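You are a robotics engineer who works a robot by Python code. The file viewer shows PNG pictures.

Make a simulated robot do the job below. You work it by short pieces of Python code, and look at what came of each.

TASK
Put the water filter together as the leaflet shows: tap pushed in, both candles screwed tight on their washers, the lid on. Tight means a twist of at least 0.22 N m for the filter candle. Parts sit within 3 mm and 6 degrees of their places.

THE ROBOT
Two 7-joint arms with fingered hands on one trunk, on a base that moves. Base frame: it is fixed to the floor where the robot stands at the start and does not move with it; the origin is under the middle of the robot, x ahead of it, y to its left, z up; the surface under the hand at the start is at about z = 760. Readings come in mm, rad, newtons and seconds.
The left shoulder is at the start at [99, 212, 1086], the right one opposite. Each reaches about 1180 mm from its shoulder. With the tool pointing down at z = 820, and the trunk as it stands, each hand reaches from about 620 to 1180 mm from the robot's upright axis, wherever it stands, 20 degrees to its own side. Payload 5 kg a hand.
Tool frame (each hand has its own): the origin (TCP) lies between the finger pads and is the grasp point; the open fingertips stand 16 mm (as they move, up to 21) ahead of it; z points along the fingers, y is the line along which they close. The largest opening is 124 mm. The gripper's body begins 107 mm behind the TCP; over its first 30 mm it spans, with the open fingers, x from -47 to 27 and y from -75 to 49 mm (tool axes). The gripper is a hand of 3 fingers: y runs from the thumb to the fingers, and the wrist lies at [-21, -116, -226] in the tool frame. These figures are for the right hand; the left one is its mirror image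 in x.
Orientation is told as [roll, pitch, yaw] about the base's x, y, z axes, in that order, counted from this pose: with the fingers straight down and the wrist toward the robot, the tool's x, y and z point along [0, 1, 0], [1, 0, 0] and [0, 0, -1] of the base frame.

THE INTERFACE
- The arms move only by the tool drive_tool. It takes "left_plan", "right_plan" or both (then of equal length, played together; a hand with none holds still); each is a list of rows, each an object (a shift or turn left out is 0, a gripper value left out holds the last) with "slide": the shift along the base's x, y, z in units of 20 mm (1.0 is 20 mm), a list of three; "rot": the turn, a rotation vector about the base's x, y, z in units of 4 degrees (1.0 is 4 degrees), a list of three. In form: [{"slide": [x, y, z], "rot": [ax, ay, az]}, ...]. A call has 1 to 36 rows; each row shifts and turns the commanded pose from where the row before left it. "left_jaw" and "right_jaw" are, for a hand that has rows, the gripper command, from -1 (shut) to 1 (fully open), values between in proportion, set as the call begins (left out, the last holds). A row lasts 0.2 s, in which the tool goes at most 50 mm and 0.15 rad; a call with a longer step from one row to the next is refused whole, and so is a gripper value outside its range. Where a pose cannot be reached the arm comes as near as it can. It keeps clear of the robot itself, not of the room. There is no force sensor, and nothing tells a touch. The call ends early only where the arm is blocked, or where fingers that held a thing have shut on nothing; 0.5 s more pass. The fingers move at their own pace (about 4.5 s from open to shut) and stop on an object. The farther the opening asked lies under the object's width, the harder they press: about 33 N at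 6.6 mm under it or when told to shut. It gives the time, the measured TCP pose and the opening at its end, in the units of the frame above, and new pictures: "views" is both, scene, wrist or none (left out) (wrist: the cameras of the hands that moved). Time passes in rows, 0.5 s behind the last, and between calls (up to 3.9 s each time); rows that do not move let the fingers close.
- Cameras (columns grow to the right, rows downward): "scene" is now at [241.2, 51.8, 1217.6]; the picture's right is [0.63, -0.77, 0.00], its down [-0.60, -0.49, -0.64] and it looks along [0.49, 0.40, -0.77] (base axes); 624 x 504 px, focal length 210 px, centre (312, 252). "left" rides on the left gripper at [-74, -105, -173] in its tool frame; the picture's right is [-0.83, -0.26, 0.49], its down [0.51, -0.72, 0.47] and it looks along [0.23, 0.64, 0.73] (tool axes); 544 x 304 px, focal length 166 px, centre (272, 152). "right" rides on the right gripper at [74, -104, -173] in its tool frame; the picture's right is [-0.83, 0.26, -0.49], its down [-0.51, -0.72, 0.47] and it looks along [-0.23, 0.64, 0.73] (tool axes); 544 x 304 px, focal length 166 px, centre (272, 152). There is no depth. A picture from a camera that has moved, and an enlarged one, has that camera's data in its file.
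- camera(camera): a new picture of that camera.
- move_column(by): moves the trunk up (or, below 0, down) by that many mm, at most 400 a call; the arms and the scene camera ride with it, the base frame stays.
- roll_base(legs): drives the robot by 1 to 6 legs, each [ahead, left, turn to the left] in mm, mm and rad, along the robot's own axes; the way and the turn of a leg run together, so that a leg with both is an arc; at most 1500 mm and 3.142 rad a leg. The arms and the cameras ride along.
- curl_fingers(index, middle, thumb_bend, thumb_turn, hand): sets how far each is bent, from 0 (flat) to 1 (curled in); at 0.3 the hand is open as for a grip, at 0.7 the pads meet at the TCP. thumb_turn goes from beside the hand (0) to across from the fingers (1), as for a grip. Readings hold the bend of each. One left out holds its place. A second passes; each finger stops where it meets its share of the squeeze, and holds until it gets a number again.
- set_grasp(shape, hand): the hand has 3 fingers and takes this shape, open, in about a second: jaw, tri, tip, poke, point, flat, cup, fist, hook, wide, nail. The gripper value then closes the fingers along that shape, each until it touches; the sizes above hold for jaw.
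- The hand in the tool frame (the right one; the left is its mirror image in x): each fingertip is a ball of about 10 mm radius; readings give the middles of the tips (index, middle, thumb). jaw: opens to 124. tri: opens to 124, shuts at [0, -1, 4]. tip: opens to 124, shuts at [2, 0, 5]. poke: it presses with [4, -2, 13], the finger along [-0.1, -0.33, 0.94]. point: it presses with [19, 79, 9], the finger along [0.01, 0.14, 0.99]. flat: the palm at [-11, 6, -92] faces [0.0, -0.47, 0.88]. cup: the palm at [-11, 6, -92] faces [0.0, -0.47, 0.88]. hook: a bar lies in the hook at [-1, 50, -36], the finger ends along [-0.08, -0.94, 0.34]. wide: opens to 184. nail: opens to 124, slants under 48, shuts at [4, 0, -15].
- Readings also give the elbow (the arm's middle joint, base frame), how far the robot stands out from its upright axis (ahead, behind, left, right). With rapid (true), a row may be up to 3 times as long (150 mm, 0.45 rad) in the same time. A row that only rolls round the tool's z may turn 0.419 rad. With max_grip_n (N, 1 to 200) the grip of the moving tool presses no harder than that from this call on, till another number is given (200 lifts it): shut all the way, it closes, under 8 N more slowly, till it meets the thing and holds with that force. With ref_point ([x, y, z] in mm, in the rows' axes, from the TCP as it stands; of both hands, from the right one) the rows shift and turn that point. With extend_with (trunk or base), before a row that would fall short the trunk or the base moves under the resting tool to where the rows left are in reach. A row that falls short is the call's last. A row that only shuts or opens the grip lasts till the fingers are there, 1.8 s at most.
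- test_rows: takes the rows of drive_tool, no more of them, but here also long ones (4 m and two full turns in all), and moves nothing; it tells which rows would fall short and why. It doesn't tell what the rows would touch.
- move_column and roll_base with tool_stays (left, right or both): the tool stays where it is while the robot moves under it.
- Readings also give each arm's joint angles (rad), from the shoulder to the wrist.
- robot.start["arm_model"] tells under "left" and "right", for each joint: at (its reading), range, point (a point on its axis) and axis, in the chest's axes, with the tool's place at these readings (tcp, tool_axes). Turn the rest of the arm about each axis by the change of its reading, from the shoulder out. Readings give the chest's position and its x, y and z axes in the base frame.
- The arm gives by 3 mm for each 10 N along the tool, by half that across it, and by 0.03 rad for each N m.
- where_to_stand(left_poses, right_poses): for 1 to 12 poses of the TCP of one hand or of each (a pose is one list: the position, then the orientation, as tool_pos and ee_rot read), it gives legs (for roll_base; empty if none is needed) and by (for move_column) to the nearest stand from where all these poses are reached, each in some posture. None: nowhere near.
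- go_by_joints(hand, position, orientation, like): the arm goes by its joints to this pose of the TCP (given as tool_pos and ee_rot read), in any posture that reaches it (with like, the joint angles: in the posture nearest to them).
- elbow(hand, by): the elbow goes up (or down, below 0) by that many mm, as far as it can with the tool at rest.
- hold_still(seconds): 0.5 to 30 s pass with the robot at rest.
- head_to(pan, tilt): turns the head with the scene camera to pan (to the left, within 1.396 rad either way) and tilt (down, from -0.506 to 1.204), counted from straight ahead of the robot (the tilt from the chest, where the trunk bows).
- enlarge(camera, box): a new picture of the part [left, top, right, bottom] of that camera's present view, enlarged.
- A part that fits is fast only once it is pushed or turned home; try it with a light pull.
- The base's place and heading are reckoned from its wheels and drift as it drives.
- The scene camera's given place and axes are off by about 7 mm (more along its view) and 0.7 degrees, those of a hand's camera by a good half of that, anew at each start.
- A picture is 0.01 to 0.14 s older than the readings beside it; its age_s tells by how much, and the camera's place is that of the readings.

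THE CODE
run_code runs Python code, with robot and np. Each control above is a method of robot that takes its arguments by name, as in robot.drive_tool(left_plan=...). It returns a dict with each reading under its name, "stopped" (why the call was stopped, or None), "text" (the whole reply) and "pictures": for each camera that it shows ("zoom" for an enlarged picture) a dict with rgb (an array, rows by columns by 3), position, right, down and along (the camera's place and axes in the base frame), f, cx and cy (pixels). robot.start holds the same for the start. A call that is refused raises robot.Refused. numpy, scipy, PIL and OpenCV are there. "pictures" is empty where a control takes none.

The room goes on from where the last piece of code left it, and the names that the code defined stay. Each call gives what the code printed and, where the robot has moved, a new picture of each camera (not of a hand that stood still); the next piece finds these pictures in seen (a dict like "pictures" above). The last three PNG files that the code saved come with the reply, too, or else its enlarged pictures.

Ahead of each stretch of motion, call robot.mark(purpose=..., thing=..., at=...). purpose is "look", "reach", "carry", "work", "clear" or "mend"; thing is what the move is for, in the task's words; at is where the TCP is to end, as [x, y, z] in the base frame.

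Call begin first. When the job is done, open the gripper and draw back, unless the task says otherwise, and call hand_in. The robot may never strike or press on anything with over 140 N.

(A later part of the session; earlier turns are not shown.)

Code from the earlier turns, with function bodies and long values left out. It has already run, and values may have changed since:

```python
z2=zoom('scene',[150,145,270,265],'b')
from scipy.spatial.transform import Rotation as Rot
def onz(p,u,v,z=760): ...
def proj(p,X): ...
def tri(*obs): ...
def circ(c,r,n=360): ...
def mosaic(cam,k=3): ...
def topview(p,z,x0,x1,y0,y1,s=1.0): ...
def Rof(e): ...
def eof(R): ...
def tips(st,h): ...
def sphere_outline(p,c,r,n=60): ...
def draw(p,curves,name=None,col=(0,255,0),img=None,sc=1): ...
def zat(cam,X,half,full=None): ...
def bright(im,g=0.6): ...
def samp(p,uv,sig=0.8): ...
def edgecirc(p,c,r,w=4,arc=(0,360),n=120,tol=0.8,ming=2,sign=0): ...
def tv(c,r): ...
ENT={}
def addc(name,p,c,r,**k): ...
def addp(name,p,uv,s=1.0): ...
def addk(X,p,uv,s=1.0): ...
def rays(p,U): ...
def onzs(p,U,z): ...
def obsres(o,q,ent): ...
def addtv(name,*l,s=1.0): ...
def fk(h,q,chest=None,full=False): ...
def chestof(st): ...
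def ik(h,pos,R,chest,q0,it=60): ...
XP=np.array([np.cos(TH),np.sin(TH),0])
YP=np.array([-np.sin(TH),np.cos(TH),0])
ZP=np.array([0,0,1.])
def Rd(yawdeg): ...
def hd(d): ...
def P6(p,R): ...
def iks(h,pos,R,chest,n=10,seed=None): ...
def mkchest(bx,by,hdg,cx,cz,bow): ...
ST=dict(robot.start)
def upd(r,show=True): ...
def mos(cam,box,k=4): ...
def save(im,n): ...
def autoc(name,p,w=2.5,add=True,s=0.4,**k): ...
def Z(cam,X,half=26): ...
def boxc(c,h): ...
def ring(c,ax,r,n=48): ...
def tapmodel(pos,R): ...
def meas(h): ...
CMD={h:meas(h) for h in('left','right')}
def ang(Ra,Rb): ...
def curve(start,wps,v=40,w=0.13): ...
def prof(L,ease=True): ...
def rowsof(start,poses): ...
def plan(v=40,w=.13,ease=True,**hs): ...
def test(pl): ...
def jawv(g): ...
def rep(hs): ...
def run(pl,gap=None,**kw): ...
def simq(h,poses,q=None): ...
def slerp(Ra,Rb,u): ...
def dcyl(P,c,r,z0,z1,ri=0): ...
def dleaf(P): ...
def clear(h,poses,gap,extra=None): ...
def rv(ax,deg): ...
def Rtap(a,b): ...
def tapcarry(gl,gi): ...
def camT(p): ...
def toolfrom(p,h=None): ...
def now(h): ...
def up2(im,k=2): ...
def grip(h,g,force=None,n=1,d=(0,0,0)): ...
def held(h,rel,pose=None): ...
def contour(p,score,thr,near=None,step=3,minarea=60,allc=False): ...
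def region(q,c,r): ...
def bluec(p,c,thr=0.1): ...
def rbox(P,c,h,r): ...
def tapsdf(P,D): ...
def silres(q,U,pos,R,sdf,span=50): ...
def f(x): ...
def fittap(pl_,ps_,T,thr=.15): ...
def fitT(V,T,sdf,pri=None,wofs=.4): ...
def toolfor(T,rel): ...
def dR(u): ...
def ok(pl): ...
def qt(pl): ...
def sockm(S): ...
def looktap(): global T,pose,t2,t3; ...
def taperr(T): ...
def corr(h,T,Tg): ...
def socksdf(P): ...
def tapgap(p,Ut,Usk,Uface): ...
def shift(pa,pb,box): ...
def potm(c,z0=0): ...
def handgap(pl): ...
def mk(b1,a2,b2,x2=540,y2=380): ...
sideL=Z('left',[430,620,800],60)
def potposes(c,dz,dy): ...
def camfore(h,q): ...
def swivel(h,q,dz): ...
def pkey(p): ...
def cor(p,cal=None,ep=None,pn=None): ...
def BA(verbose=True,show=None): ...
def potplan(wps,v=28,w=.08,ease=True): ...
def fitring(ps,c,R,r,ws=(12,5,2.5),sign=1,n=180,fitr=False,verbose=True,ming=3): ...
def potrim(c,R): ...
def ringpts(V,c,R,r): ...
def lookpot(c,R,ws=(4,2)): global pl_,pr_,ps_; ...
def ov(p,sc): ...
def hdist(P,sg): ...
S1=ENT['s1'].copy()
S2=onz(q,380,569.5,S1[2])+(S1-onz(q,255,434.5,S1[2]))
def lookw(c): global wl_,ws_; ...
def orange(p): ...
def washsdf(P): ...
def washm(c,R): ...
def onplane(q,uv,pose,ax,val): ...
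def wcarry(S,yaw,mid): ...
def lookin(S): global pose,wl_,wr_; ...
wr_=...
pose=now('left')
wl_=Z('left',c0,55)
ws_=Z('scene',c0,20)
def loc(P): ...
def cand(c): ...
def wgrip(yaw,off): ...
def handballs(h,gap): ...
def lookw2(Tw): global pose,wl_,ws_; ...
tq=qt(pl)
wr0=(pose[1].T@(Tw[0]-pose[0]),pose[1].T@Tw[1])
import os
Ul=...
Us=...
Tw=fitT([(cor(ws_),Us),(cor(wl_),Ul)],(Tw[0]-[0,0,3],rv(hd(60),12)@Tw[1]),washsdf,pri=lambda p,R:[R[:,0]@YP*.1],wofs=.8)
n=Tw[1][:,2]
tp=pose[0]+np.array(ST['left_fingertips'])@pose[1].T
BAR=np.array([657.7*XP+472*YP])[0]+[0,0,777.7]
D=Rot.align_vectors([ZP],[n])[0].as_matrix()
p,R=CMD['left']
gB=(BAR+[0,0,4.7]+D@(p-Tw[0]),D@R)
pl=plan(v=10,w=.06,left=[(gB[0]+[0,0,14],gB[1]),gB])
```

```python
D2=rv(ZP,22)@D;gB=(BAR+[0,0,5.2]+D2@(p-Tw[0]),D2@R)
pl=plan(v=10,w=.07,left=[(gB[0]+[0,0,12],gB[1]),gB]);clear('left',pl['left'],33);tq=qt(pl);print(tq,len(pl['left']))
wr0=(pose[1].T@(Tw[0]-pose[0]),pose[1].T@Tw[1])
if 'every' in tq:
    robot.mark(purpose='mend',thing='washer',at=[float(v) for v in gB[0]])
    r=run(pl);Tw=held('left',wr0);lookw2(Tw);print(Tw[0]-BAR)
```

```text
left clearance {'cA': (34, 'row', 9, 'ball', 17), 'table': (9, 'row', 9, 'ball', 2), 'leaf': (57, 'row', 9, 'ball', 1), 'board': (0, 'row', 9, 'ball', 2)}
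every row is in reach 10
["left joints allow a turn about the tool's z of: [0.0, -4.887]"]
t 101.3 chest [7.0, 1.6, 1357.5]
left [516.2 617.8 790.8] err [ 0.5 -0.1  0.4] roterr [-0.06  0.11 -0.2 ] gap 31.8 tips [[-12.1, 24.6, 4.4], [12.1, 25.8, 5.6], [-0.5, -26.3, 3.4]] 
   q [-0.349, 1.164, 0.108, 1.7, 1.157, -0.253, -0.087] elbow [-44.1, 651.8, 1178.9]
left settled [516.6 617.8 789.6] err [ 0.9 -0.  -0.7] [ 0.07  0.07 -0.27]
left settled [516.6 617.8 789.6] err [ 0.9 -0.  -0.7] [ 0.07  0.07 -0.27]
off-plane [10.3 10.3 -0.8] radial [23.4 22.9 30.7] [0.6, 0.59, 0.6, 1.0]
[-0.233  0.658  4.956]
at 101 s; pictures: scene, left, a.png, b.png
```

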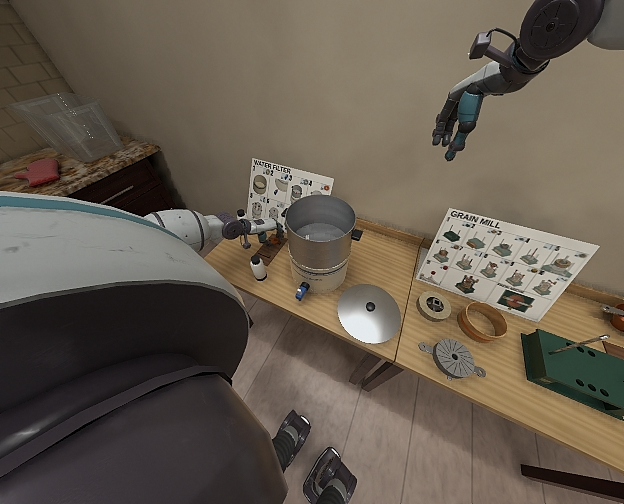

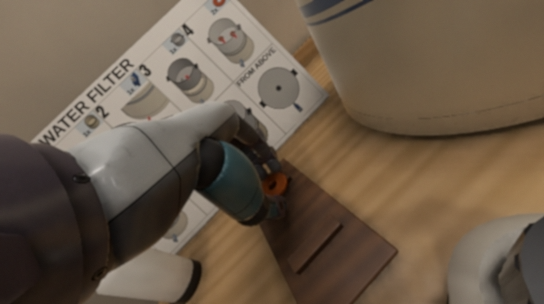

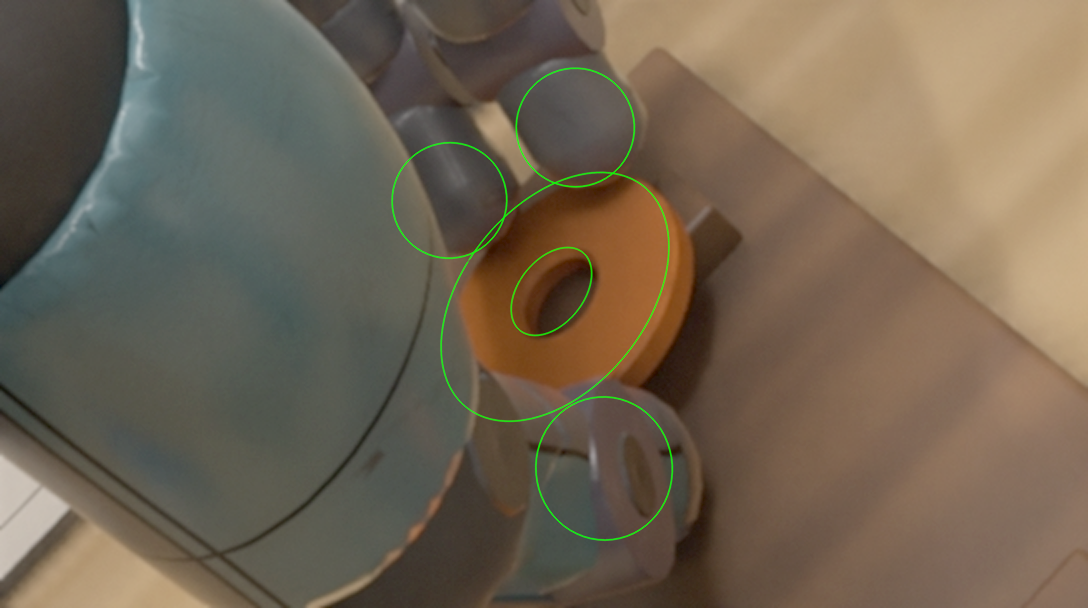

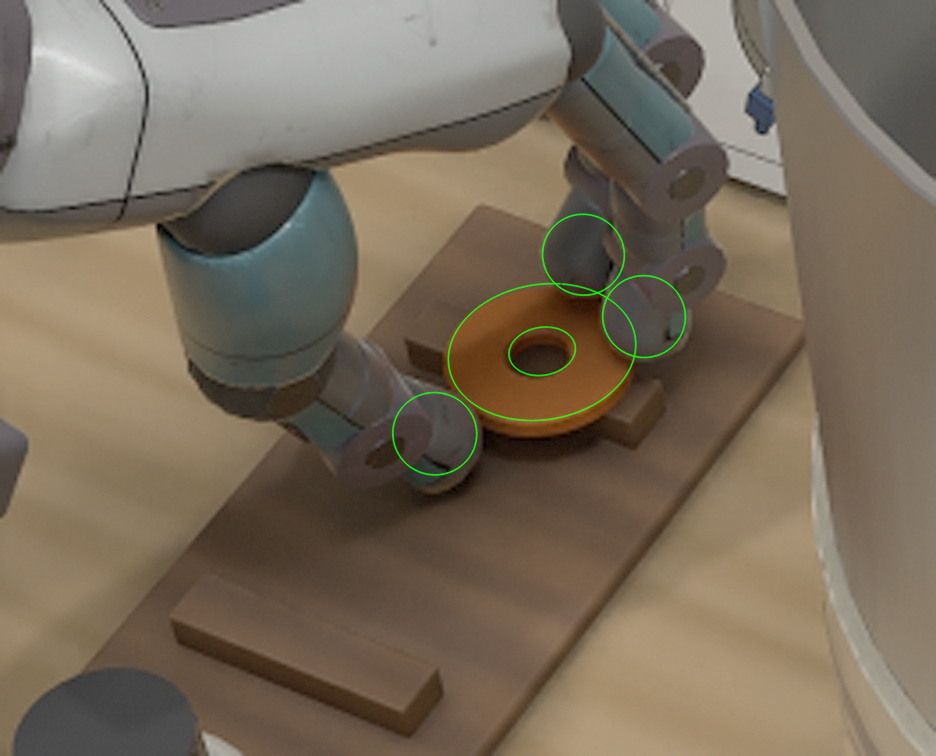

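```python
r=grip('left',50,n=3)
ws_=Z('scene',BAR,22);U,x,sd=edgecirc(cor(ws_),BAR+[0,0,4],20.8,w=3,tol=.4);print(x,len(U),sd,BAR)
W2=np.array([x[0],x[1],781.7]);Tw=(W2,np.eye(3))
if np.linalg.norm(W2[:2]-BAR[:2])<4 and len(U)>50:
    R=Rd(2);g=W2+[0,0,.6]+1.2*R[:,1]+.8*R[:,0]
    pl=plan(v=6,w=.08,left=[(g,R)]);clear('left',pl['left'],50);tq=qt(pl);print(tq)
    if 'every' in tq: r=run(pl)
lookw2(Tw)
```

```text
["left joints allow a turn about the tool's z of: [0.0, -4.887]"]
t 103.2 chest [7.4, 1.3, 1357.3]
left [515.8 618.5 792.3] err [0.1 0.6 1.9] roterr [ 0.2  -0.04 -0.19] gap 51.9 tips [[-11.4, 33.5, 5.0], [11.7, 34.7, 5.1], [0.3, -37.3, 2.7]] 
   q [-0.351, 1.166, 0.112, 1.702, 1.157, -0.258, -0.084] elbow [-44.2, 651.2, 1178.6]
[522.25  617.937  20.878] 114 0.15815918504073093 [522.899 618.005 777.7  ]
left clearance {'cA': (37, 'row', 0, 'ball', 17), 'table': (6, 'row', 5, 'ball', 0), 'leaf': (37, 'row', 5, 'ball', 1), 'board': (-2, 'row', 5, 'ball', 0)}
every row is in reach
["left joints allow a turn about the tool's z of: [3.142, -4.189]"]
t 104.9 chest [7.2, 1.5, 1357.3]
left [523.3 617.5 781.3] err [-0.1 -1.3 -1. ] roterr [ 0.11  0.   -0.11] gap 50.8 tips [[-11.4, 33.5, 5.0], [11.7, 34.7, 5.1], [-1.4, -36.5, 3.9]] 
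   q [-0.134, 1.103, 0.051, 1.689, 0.96, -0.668, 0.188] elbow [-17.0, 639.1, 1141.1]
left settled [522.7 617.8 781.9] err [-0.7 -1.  -0.4] [ 0.03  0.25 -0.15]
off-plane [-3.  -3.1 -1.5] radial [35.9 37.  36.1] [0.54, 0.54, 0.54, 0.99]
at 105 s; pictures: scene, left, a.png, b.png
```

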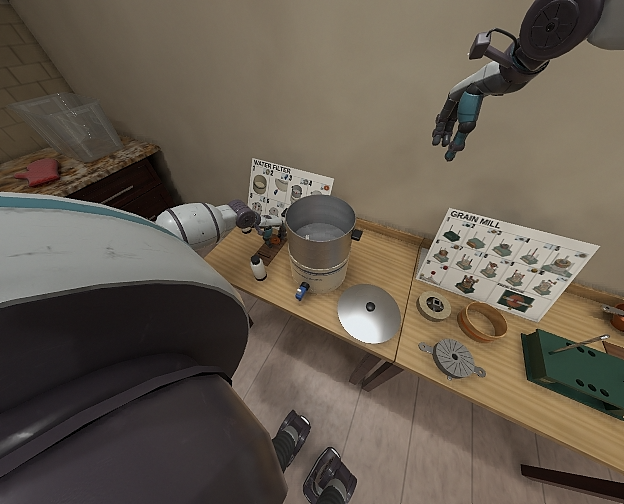

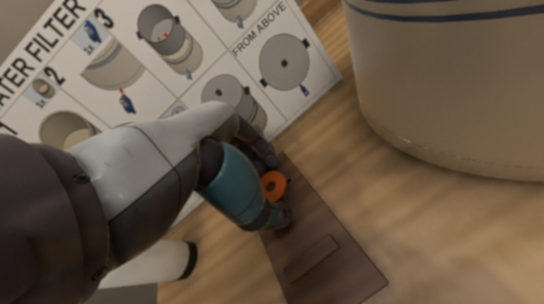

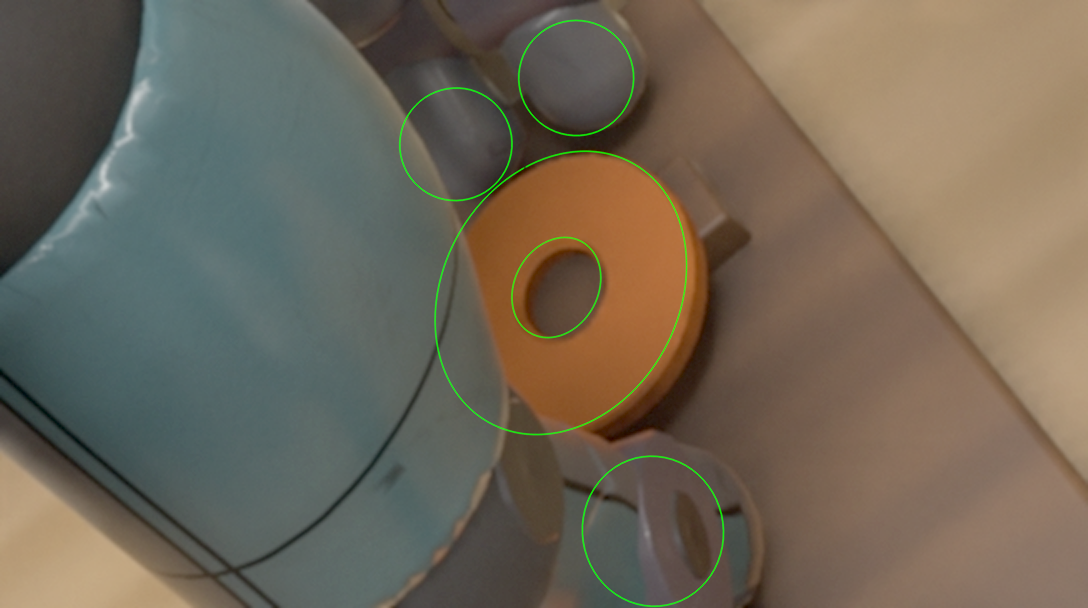

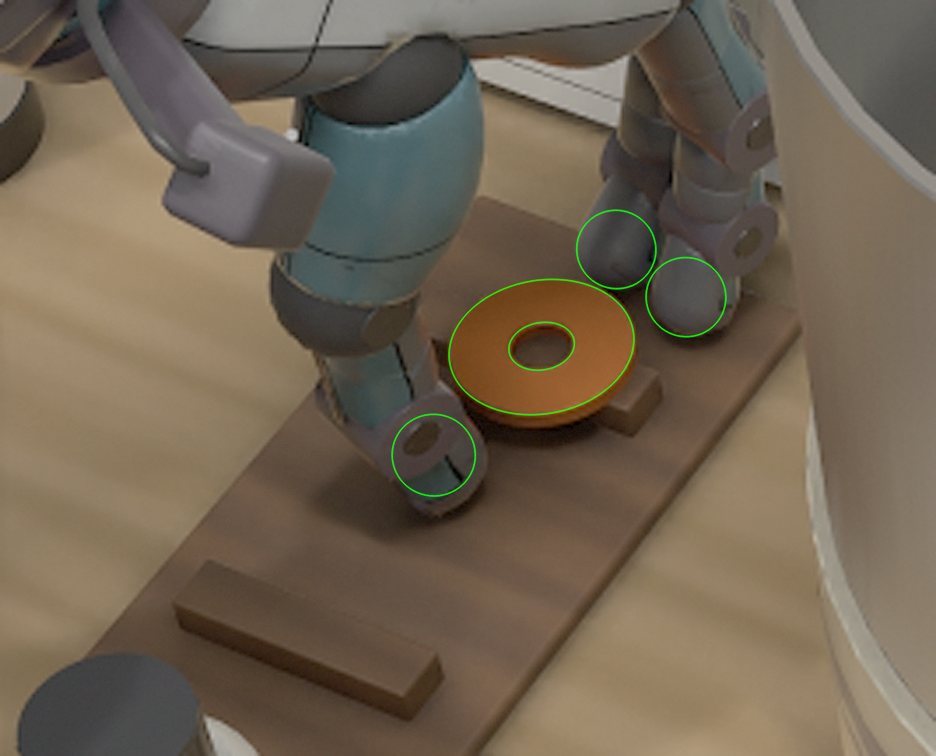

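```python
r=grip('left',33,9,n=4)
robot.mark(purpose='carry',thing='washer',at=[float(v) for v in S1-[0,0,3]])
if ST['left_finger_gap']>31:
    p,R=CMD['left'];r=run(plan(v=9,left=[(p+[0,0,30],R)]));Tw=(W2+[0,0,30],np.eye(3))
lookw2(Tw)
```

```text
["left joints allow a turn about the tool's z of: [3.142, -4.189]"]
t 106.7 chest [7.3, 1.5, 1357.3]
left [523.3 617.1 781. ] err [-0.1 -1.7 -1.3] roterr [0.05 0.23 0.06] gap 35.9 tips [[-11.6, 25.0, 3.4], [11.8, 25.7, 5.5], [-0.2, -28.4, 2.8]] 
   q [-0.134, 1.103, 0.049, 1.689, 0.96, -0.67, 0.19] elbow [-12.9, 639.3, 1141.5]
["left joints allow a turn about the tool's z of: [3.142, -1.92]"]
t 108.2 chest [7.5, 1.8, 1357.3]
left [522.4 618.3 811.2] err [-1.  -0.5 -1.1] roterr [ 0.11  0.   -0.05] gap 35.5 tips [[-11.6, 25.0, 3.4], [11.8, 25.7, 5.5], [-0.2, -28.4, 2.8]] 
   q [-0.182, 1.138, 0.112, 1.735, 0.979, -0.693, 0.215] elbow [-18.0, 645.1, 1158.8]
left settled [523.  618.5 811.6] err [-0.5 -0.3 -0.7] [ 0.02  0.11 -0.06]
off-plane [-1.5 -3.6 -0.8] radial [28.  29.1 27.7] [0.61, 0.6, 0.58, 1.0]
at 108 s; pictures: scene, left, a.png, b.png
```

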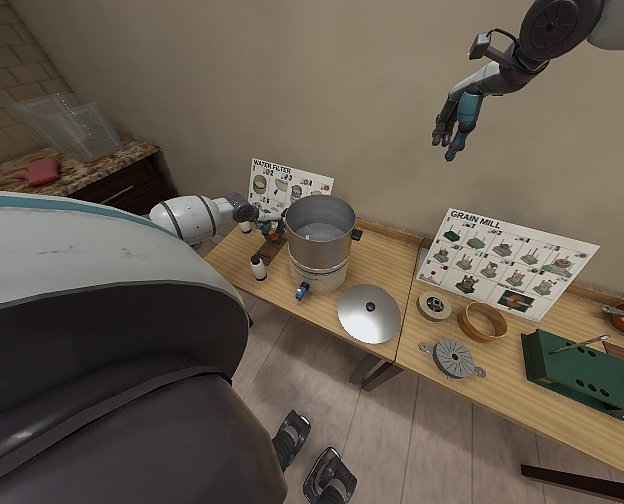

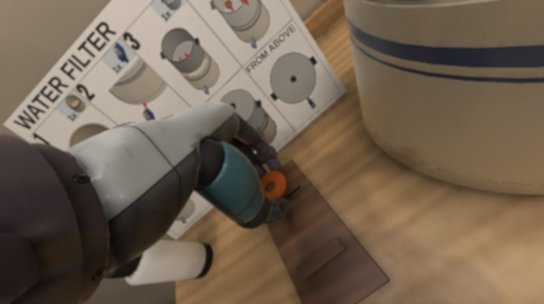

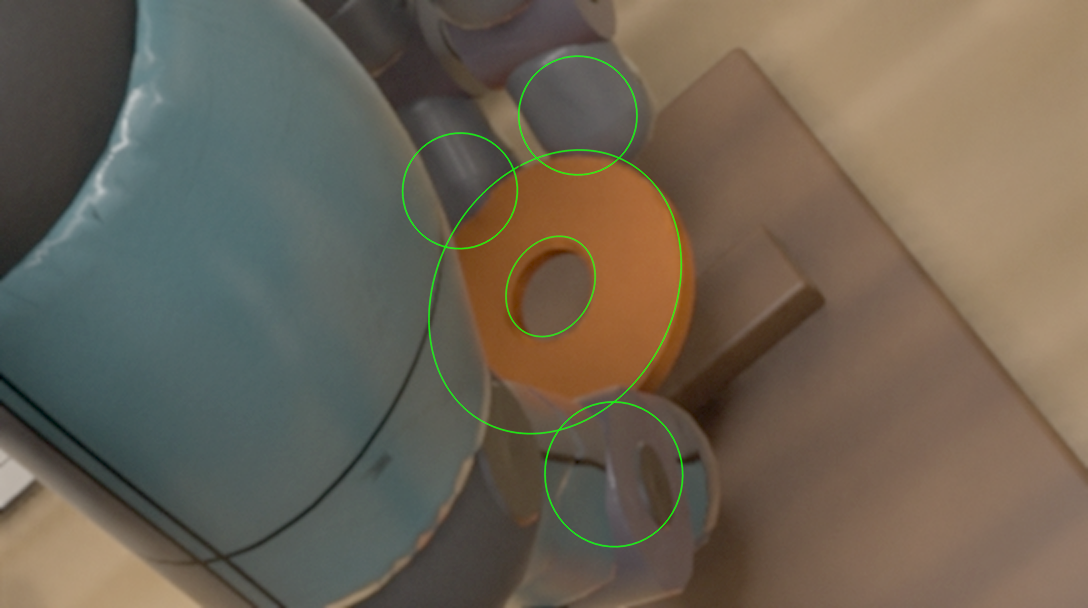

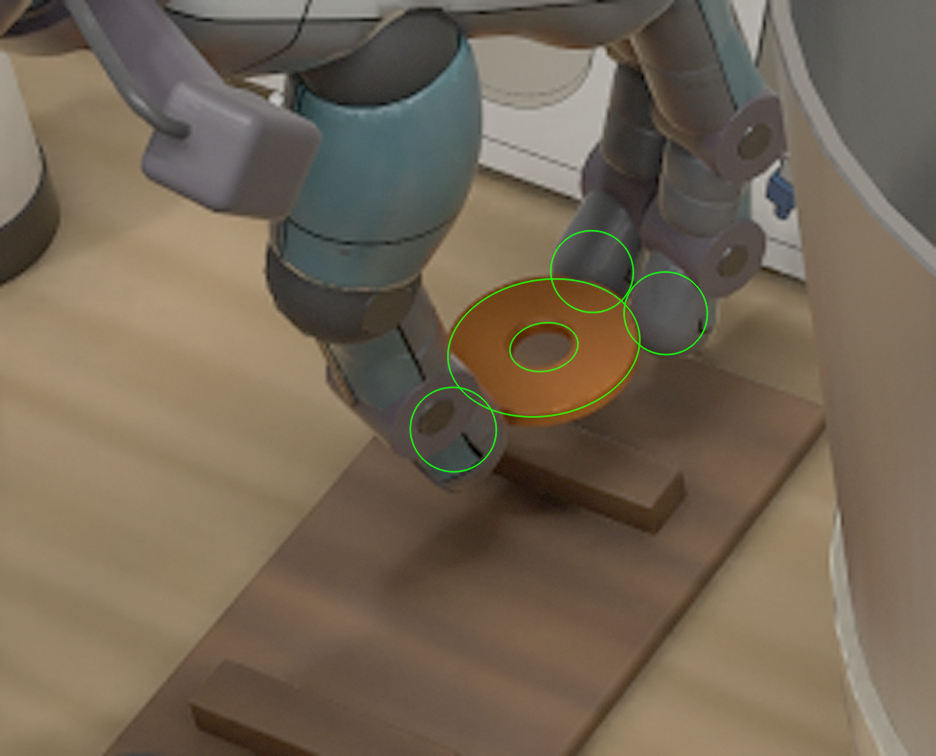

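```python
wrel=np.array([-.8,-1.2,0.2]);R=Rd(10);g=S1+[0,0,4+5]-R@wrel+[-1.2,.5,0]
wps=[(np.array([521,590,1055.]),Rd(4)),(np.array([520,500,1116]),Rd(7)),(g+[0,-1,115],R),(g,R)]
pl=plan(v=32,left=wps);clear('left',pl['left'],36);tq=qt({'left':pl['left']+[(g-[0,0,12],R)]});print(tq,len(pl['left']))
if 'every' in tq: r=run(pl);lookin(S1)
```

```text
left clearance {'crock': (18, 'row', 19, 'ball', 0), 'pot': (10, 'row', 19, 'ball', 14), 'table': (51, 'row', 0, 'ball', 0), 'board': (40, 'row', 0, 'ball', 0)}
every row is in reach 20
["left joints allow a turn about the tool's z of: [4.014, -1.745]"]
t 112.8 chest [8.4, 0.2, 1356.5]
left [516.5 412.1 961.3] err [-1.4 -0.7 -0.9] roterr [-0.07  0.05  0.14] gap 35.5 tips [[-11.6, 25.0, 3.4], [11.8, 25.7, 5.5], [-0.2, -28.4, 2.8]] 
   q [-0.588, 1.707, 0.337, 2.271, 0.607, -0.895, 1.396] elbow [109.6, 684.4, 1377.3]
left settled [516.6 411.5 961.7] err [-1.2 -1.3 -0.5] [-0.07  0.14  0.  ]
at 113 s; pictures: scene, left, a.png, b.png
```

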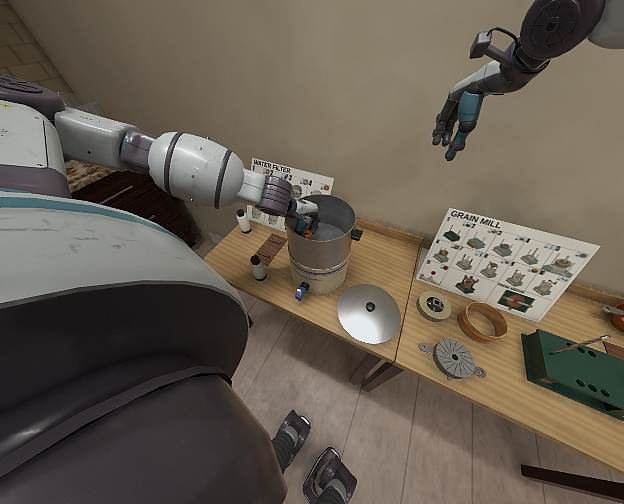

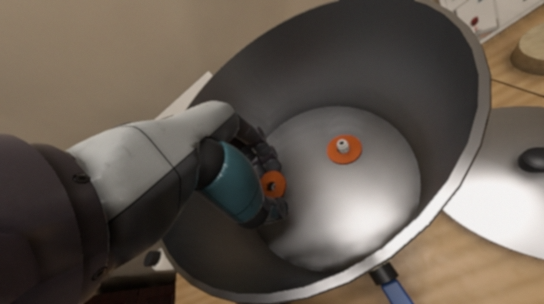

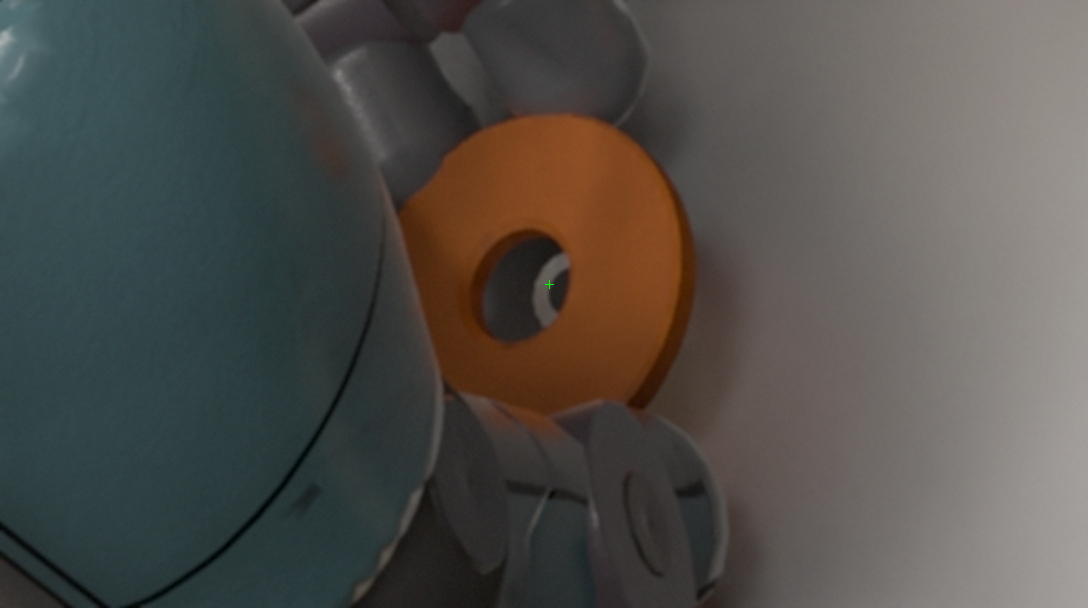

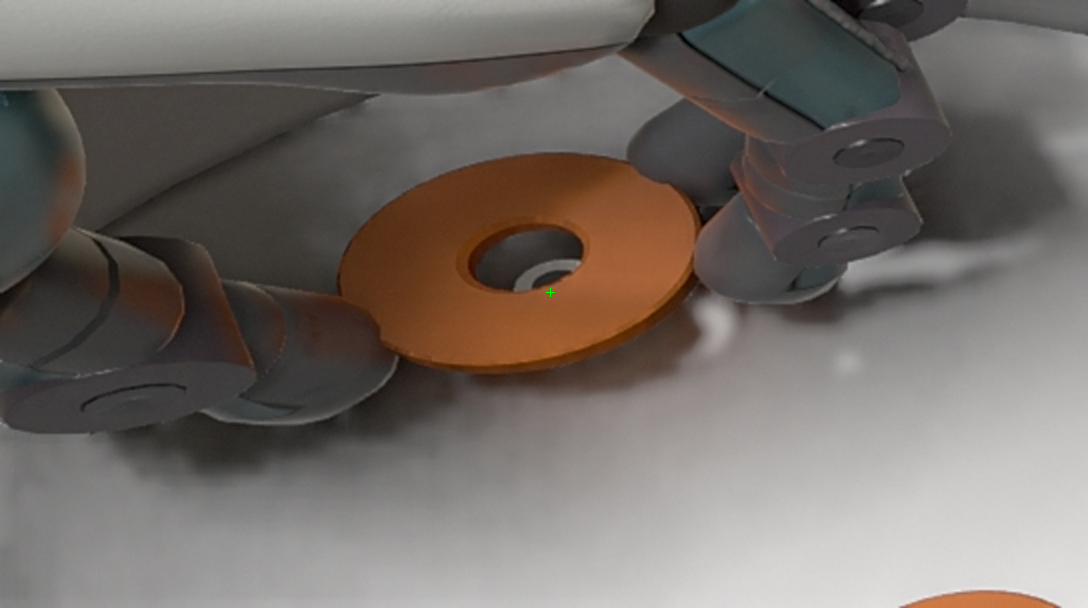

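```python
ql,qr=cor(wl_),cor(wr_);a=tri((ql,568/2,293/2),(qr,556/2,285/2));b=tri((ql,517/2,283/2),(qr,523/2,255/2));print(a,b,b[0]-a[0])
d1=onz(qr,523/2,255/2,961.8)-onz(qr,556/2,285/2,953);d2=onz(ql,517/2,283/2,961.8)-onz(ql,568/2,293/2,953);print(d1,d2);d=(d1*2+d2)/3
s2z=Z('left',S2-[0,0,8],34);save(up2(s2z['rgb']),'c')
if np.linalg.norm((d1-d2)[:2])<1.3:
    p,R=CMD['left'];p=p-[d[0],d[1],0];r=run({'left':[(p-[0,0,z],R) for z in(1.5,3.5,6,9,12)]});lookin(S1)
```

```text
(array([518.35 , 412.474, 949.712]), [1.6, 1.6]) (array([517.506, 414.918, 958.222]), [1.8, 1.8]) [-0.844  2.444  8.51 ]
[-0.834  2.484  8.8  ] [-1.102  1.91   8.8  ]
["left joints allow a turn about the tool's z of: [0.698, -1.745]"]
t 114.3 chest [8.0, -0.0, 1356.6]
left [518.8 410.2 950. ] err [-0.  -0.3 -0.2] roterr [ 0.12 -0.04  0.08] gap 35.5 tips [[-11.6, 25.0, 3.4], [11.8, 25.7, 5.5], [-0.2, -28.4, 2.8]] 
   q [-0.639, 1.744, 0.344, 2.26, 0.56, -0.876, 1.461] elbow [122.5, 681.6, 1384.4]
left settled [518.  409.4 949.9] err [-0.9 -1.1 -0.3] [ 0.08  0.08 -0.07]
at 114 s; pictures: scene, left, c.png, a.png, b.png
```

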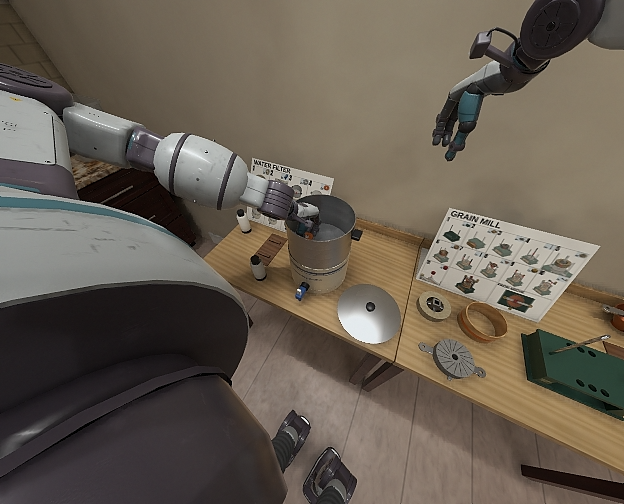

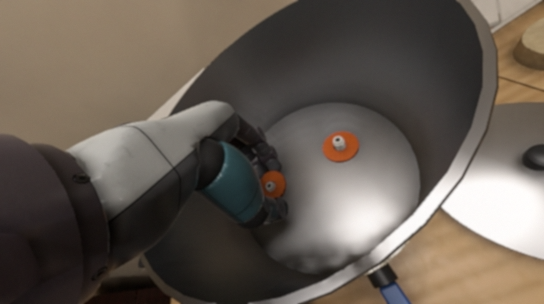

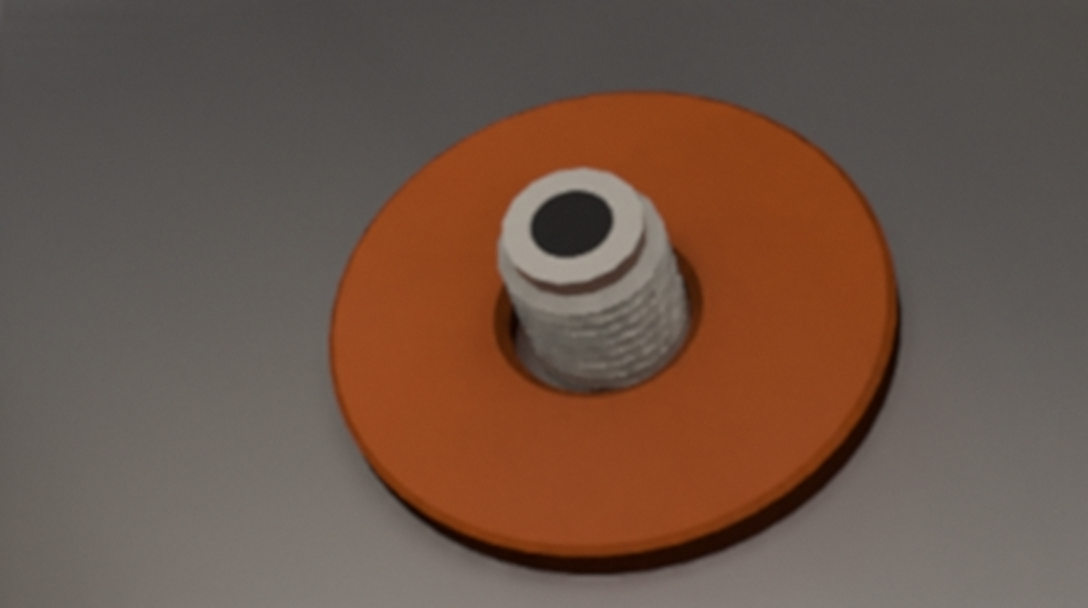

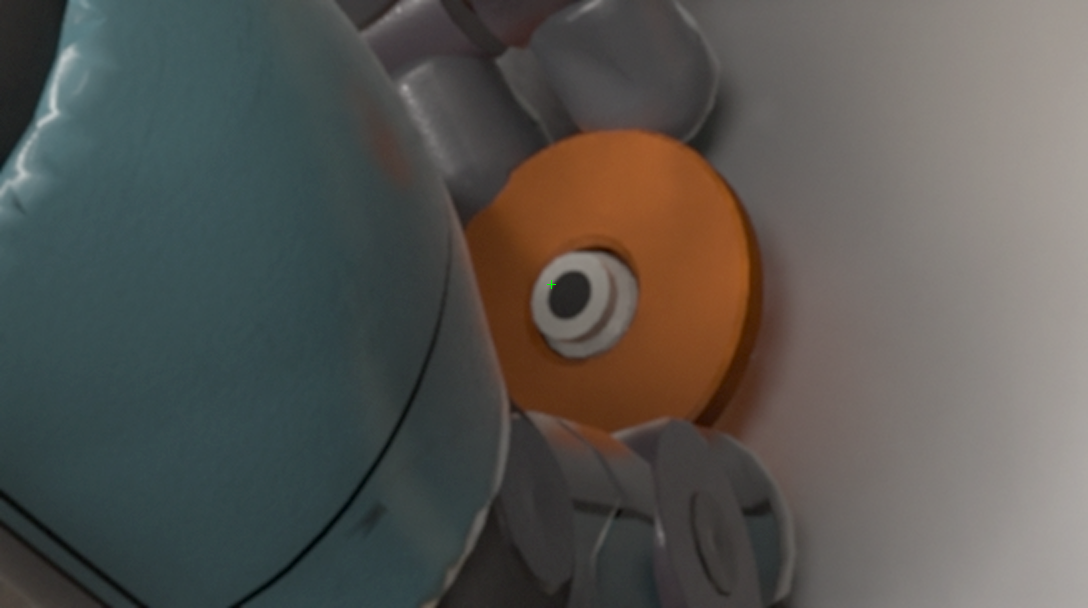

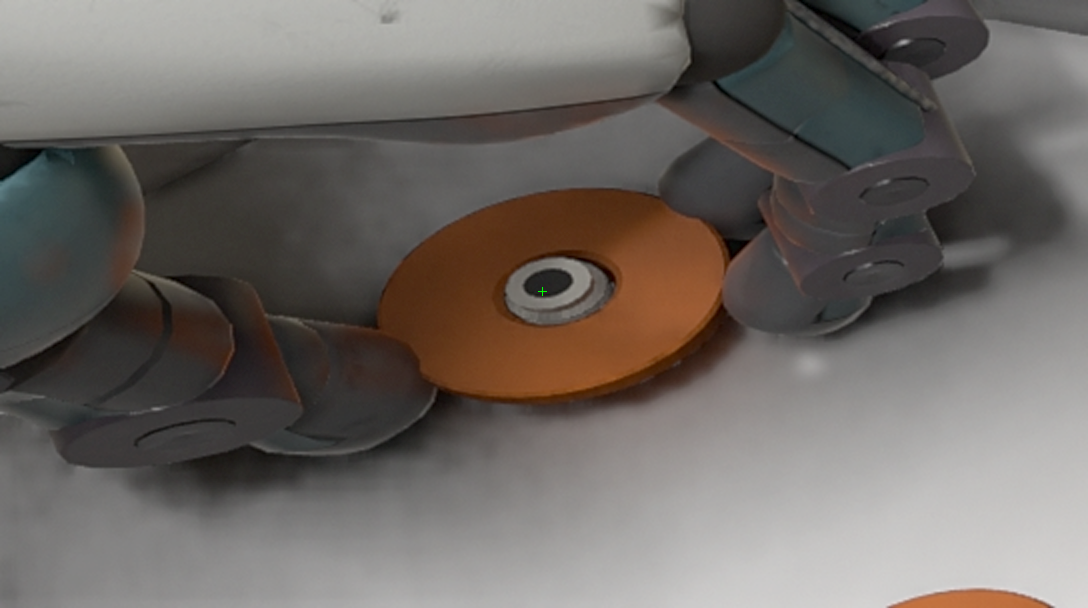

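```python
sl=cor(sideL);CA=ENT['cA'].copy();CB=ENT['cB'].copy()
CD=dict(rk=15.8,hk=18,rb=22.5,H=122.5)
def candm(top,R=np.eye(3)): return [circ([0,0,-z],r_,90)@R.T+top for z,r_ in[(0,CD['rk']),(CD['hk'],CD['rk']),(CD['hk']+8,CD['rb']),(CD['H']-14,CD['rb']+.5),(CD['H'],CD['rb']+.5)]]
cz=Z('scene',CA-[0,0,60],26)
save(np.hstack([draw(cor(cz),candm(CA),sc=1.6)[:,300:700],draw(cor(z2),candm(CA)+candm(CB),sc=1.6)[:,250:650]]),'a')
p,R=CMD['left'];gA=CA+[0,0,-5]
w_reach=[(p+[0,-2,128],R),(np.array([440,500,1112]),Rd(15)),(gA+[8,0,150],Rd(22)),(gA+[0,0,42],Rd(25))]
plA=plan(left=w_reach);clear('left',plA['left'],48);print(qt(plA))
def ccarry(g,y0,S,y1,via):
    return [(g+[4,2,60],Rd(y0)),(np.array(via,float),Rd(y0+(y1-y0)*.35)),(np.array([S[0]-12,S[1]+55,1212]),Rd(y0+(y1-y0)*.75)),(np.array([S[0],S[1]+2,1170]),Rd(y1-3)),(np.array([S[0],S[1],953+6+117.5]),Rd(y1))]
for y1 in(70,85,100,115):
  for ye in(-130,-170,-200):
    w=ccarry(gA,25,S1,y1,[440,545,1165]);sw=[(np.array([S1[0],S1[1],1060]),Rd(y)) for y in np.linspace(y1,ye,8)]
    print(y1,ye,qt({'left':w_reach+[(gA,Rd(25))]+w+sw})[:140])
```

```text
left clearance {'crock': (26, 'row', 0, 'ball', 0), 'cA': (27, 'row', 13, 'ball', 0), 'pot': (13, 'row', 0, 'ball', 10)}
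every row is in reach
70 -130 every row is in reach
70 -170 every row is in reach
70 -200 every row is in reach
85 -130 every row is in reach
85 -170 every row is in reach
85 -200 every row is in reach
100 -130 every row is in reach
100 -170 every row is in reach
100 -200 every row is in reach
115 -130 every row is in reach
115 -170 every row is in reach
115 -200 every row is in reach
at 114 s; pictures: scene, a.png
```

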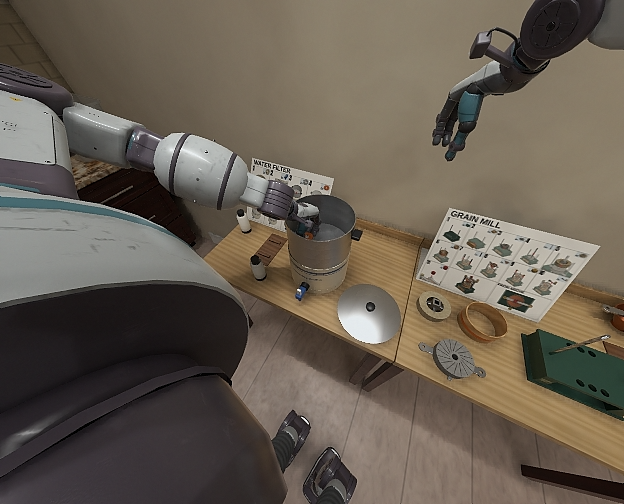

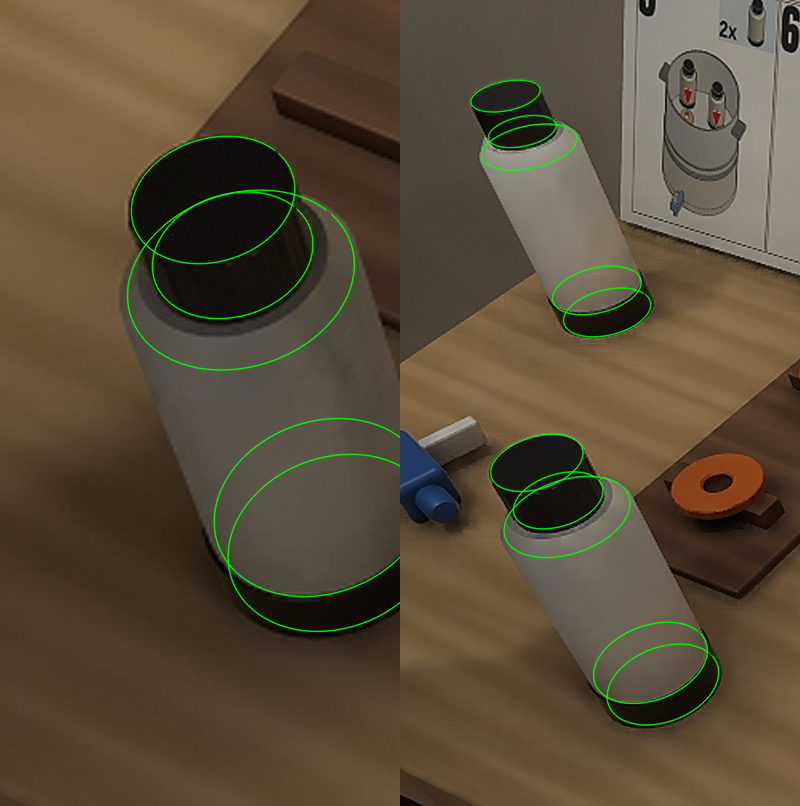

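```python
CD.update(rk=16,hk=19,rb=23.8)
robot.mark(purpose='clear',thing='washer',at=[float(v) for v in CMD['left'][0]+[0,0,130]])
r=grip('left',46,n=3,d=(0,0,-.5))
gA=CA+[0,0,-5.5]
pl=plan(left=w_reach)
robot.mark(purpose='reach',thing='filter candle',at=[float(v) for v in gA])
r=run(pl);pose=now('left');kl=Z('left',CA,50);wr_=Z('right',(S1+S2)/2,50)
k=edgecirc(cor(kl),CA,15.8,w=4,tol=.3);print(k[1],len(k[0]),CA)
save(bright(draw(cor(kl),candm(CA),sc=2)),'a');save(bright(up2(wr_['rgb']),.9),'b')
```

```text
["left joints allow a turn about the tool's z of: [0.698, -1.745]"]
t 116.2 chest [8.1, -0.0, 1356.6]
left [519.1 410.1 950.3] err [ 0.3 -0.4  0.6] roterr [ 0.12 -0.04  0.08] gap 45.7 tips [[-11.7, 30.8, 4.8], [11.7, 31.5, 4.7], [-0.8, -34.5, 4.2]] 
   q [-0.637, 1.745, 0.344, 2.262, 0.56, -0.878, 1.461] elbow [122.5, 681.6, 1384.4]
["left joints allow a turn about the tool's z of: [4.189, -1.047]"]
t 119.6 chest [7.7, -1.7, 1358.6]
left [354.9 530.5 916.4] err [ 2.2 -0.7 -4.6] roterr [ 0.28 -0.06  0.04] gap 46.8 tips [[-12.6, 32.7, 5.0], [11.7, 31.5, 4.7], [0.1, -34.0, 2.5]] 
   q [-0.552, 0.71, 0.63, 2.365, 0.562, -1.211, 0.627] elbow [-199.0, 542.7, 1084.8]
left settled [354.2 529.9 917.4] err [ 1.6 -1.3 -3.6] [ 0.06  0.07 -0.09]
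[352.37  530.945  15.929] 68 [352.678 531.216 884.012]
at 120 s; pictures: scene, left, a.png, b.png
```

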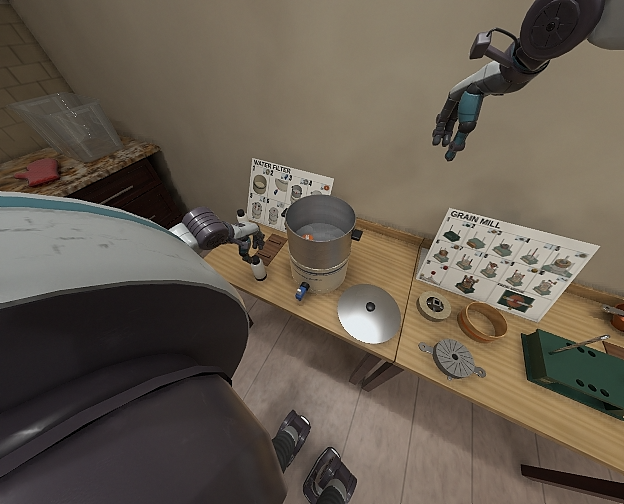

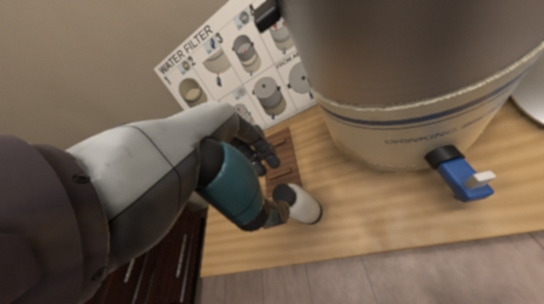

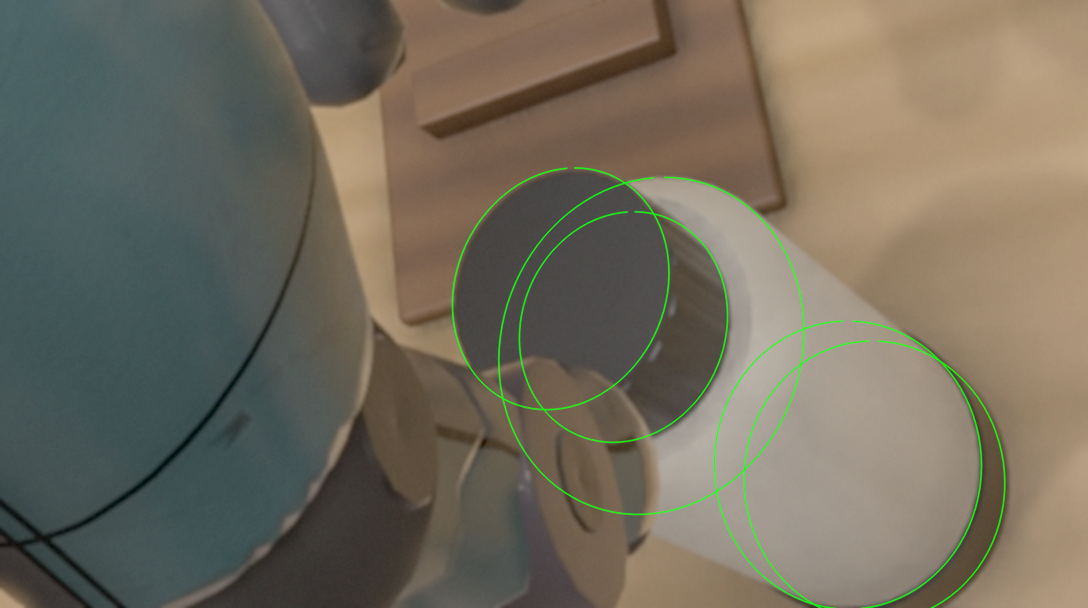

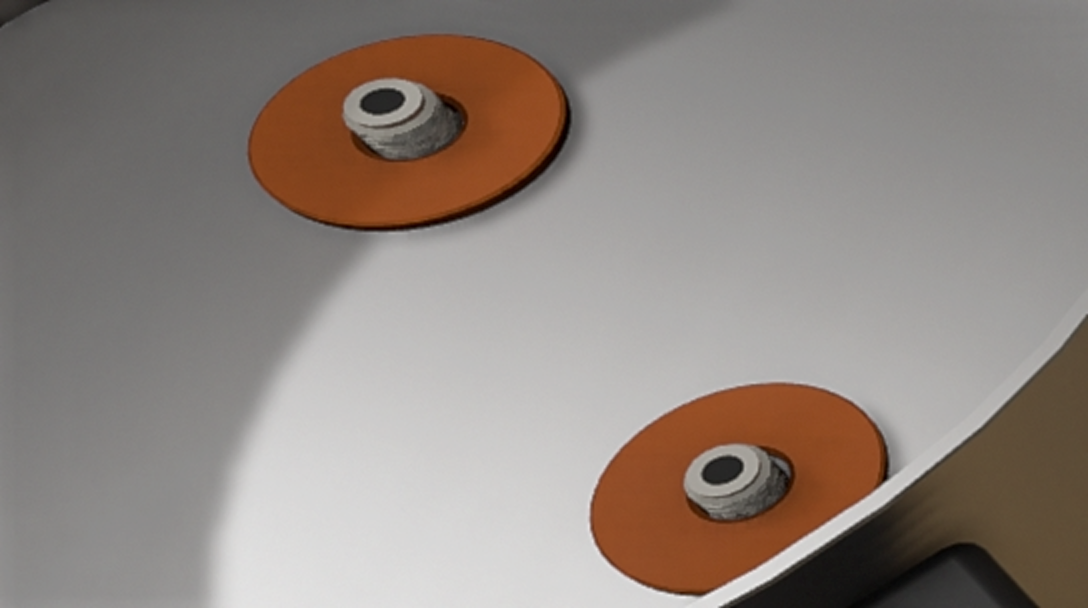

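```python
R=Rd(25);g=np.array([352.5,531,878.5])+.3*R[:,1]+.6*R[:,0]-np.array([1.6,-1,-3.0])
r=run(plan(v=14,left=[(g,R)]),gap={'left':39})
def lookc(top,R=np.eye(3),hs=30):
    global kl,ks,pose
    pose=now('left');kl=Z('left',top-R[:,2]*25,64);ks=Z('scene',top-R[:,2]*50,hs);tp=pose[0]+np.array(ST['left_fingertips'])@pose[1].T
    L_=(tp-top)@R;print('tips z',L_[:,2].round(1),'radial',np.hypot(L_[:,0],L_[:,1]).round(1))
    save(bright(draw(cor(kl),candm(top,R),sc=2)),'a');save(bright(draw(cor(ks),candm(top,R),sc=1.5)),'b')
lookc(CA)
```

```text
["left joints allow a turn about the tool's z of: [6.283, -4.538]"]
t 120.9 chest [7.8, -1.7, 1358.6]
left [351.5 531.9 879. ] err [ 0.6 -0.8 -2.5] roterr [ 0.28 -0.06  0.04] gap 39.2 tips [[-12.3, 29.4, 5.0], [12.0, 29.0, 5.8], [-0.2, -29.9, 2.7]] 
   q [-0.546, 0.677, 0.571, 2.318, 0.508, -1.148, 0.611] elbow [-201.5, 529.7, 1073.9]
left settled [351.6 531.6 880.3] err [ 0.7 -1.  -1.2] [ 0.04  0.02 -0.03]
tips z [-8.8 -9.5 -6.4] radial [30.8 31.  30.7]
at 121 s; pictures: scene, left, a.png, b.png
```

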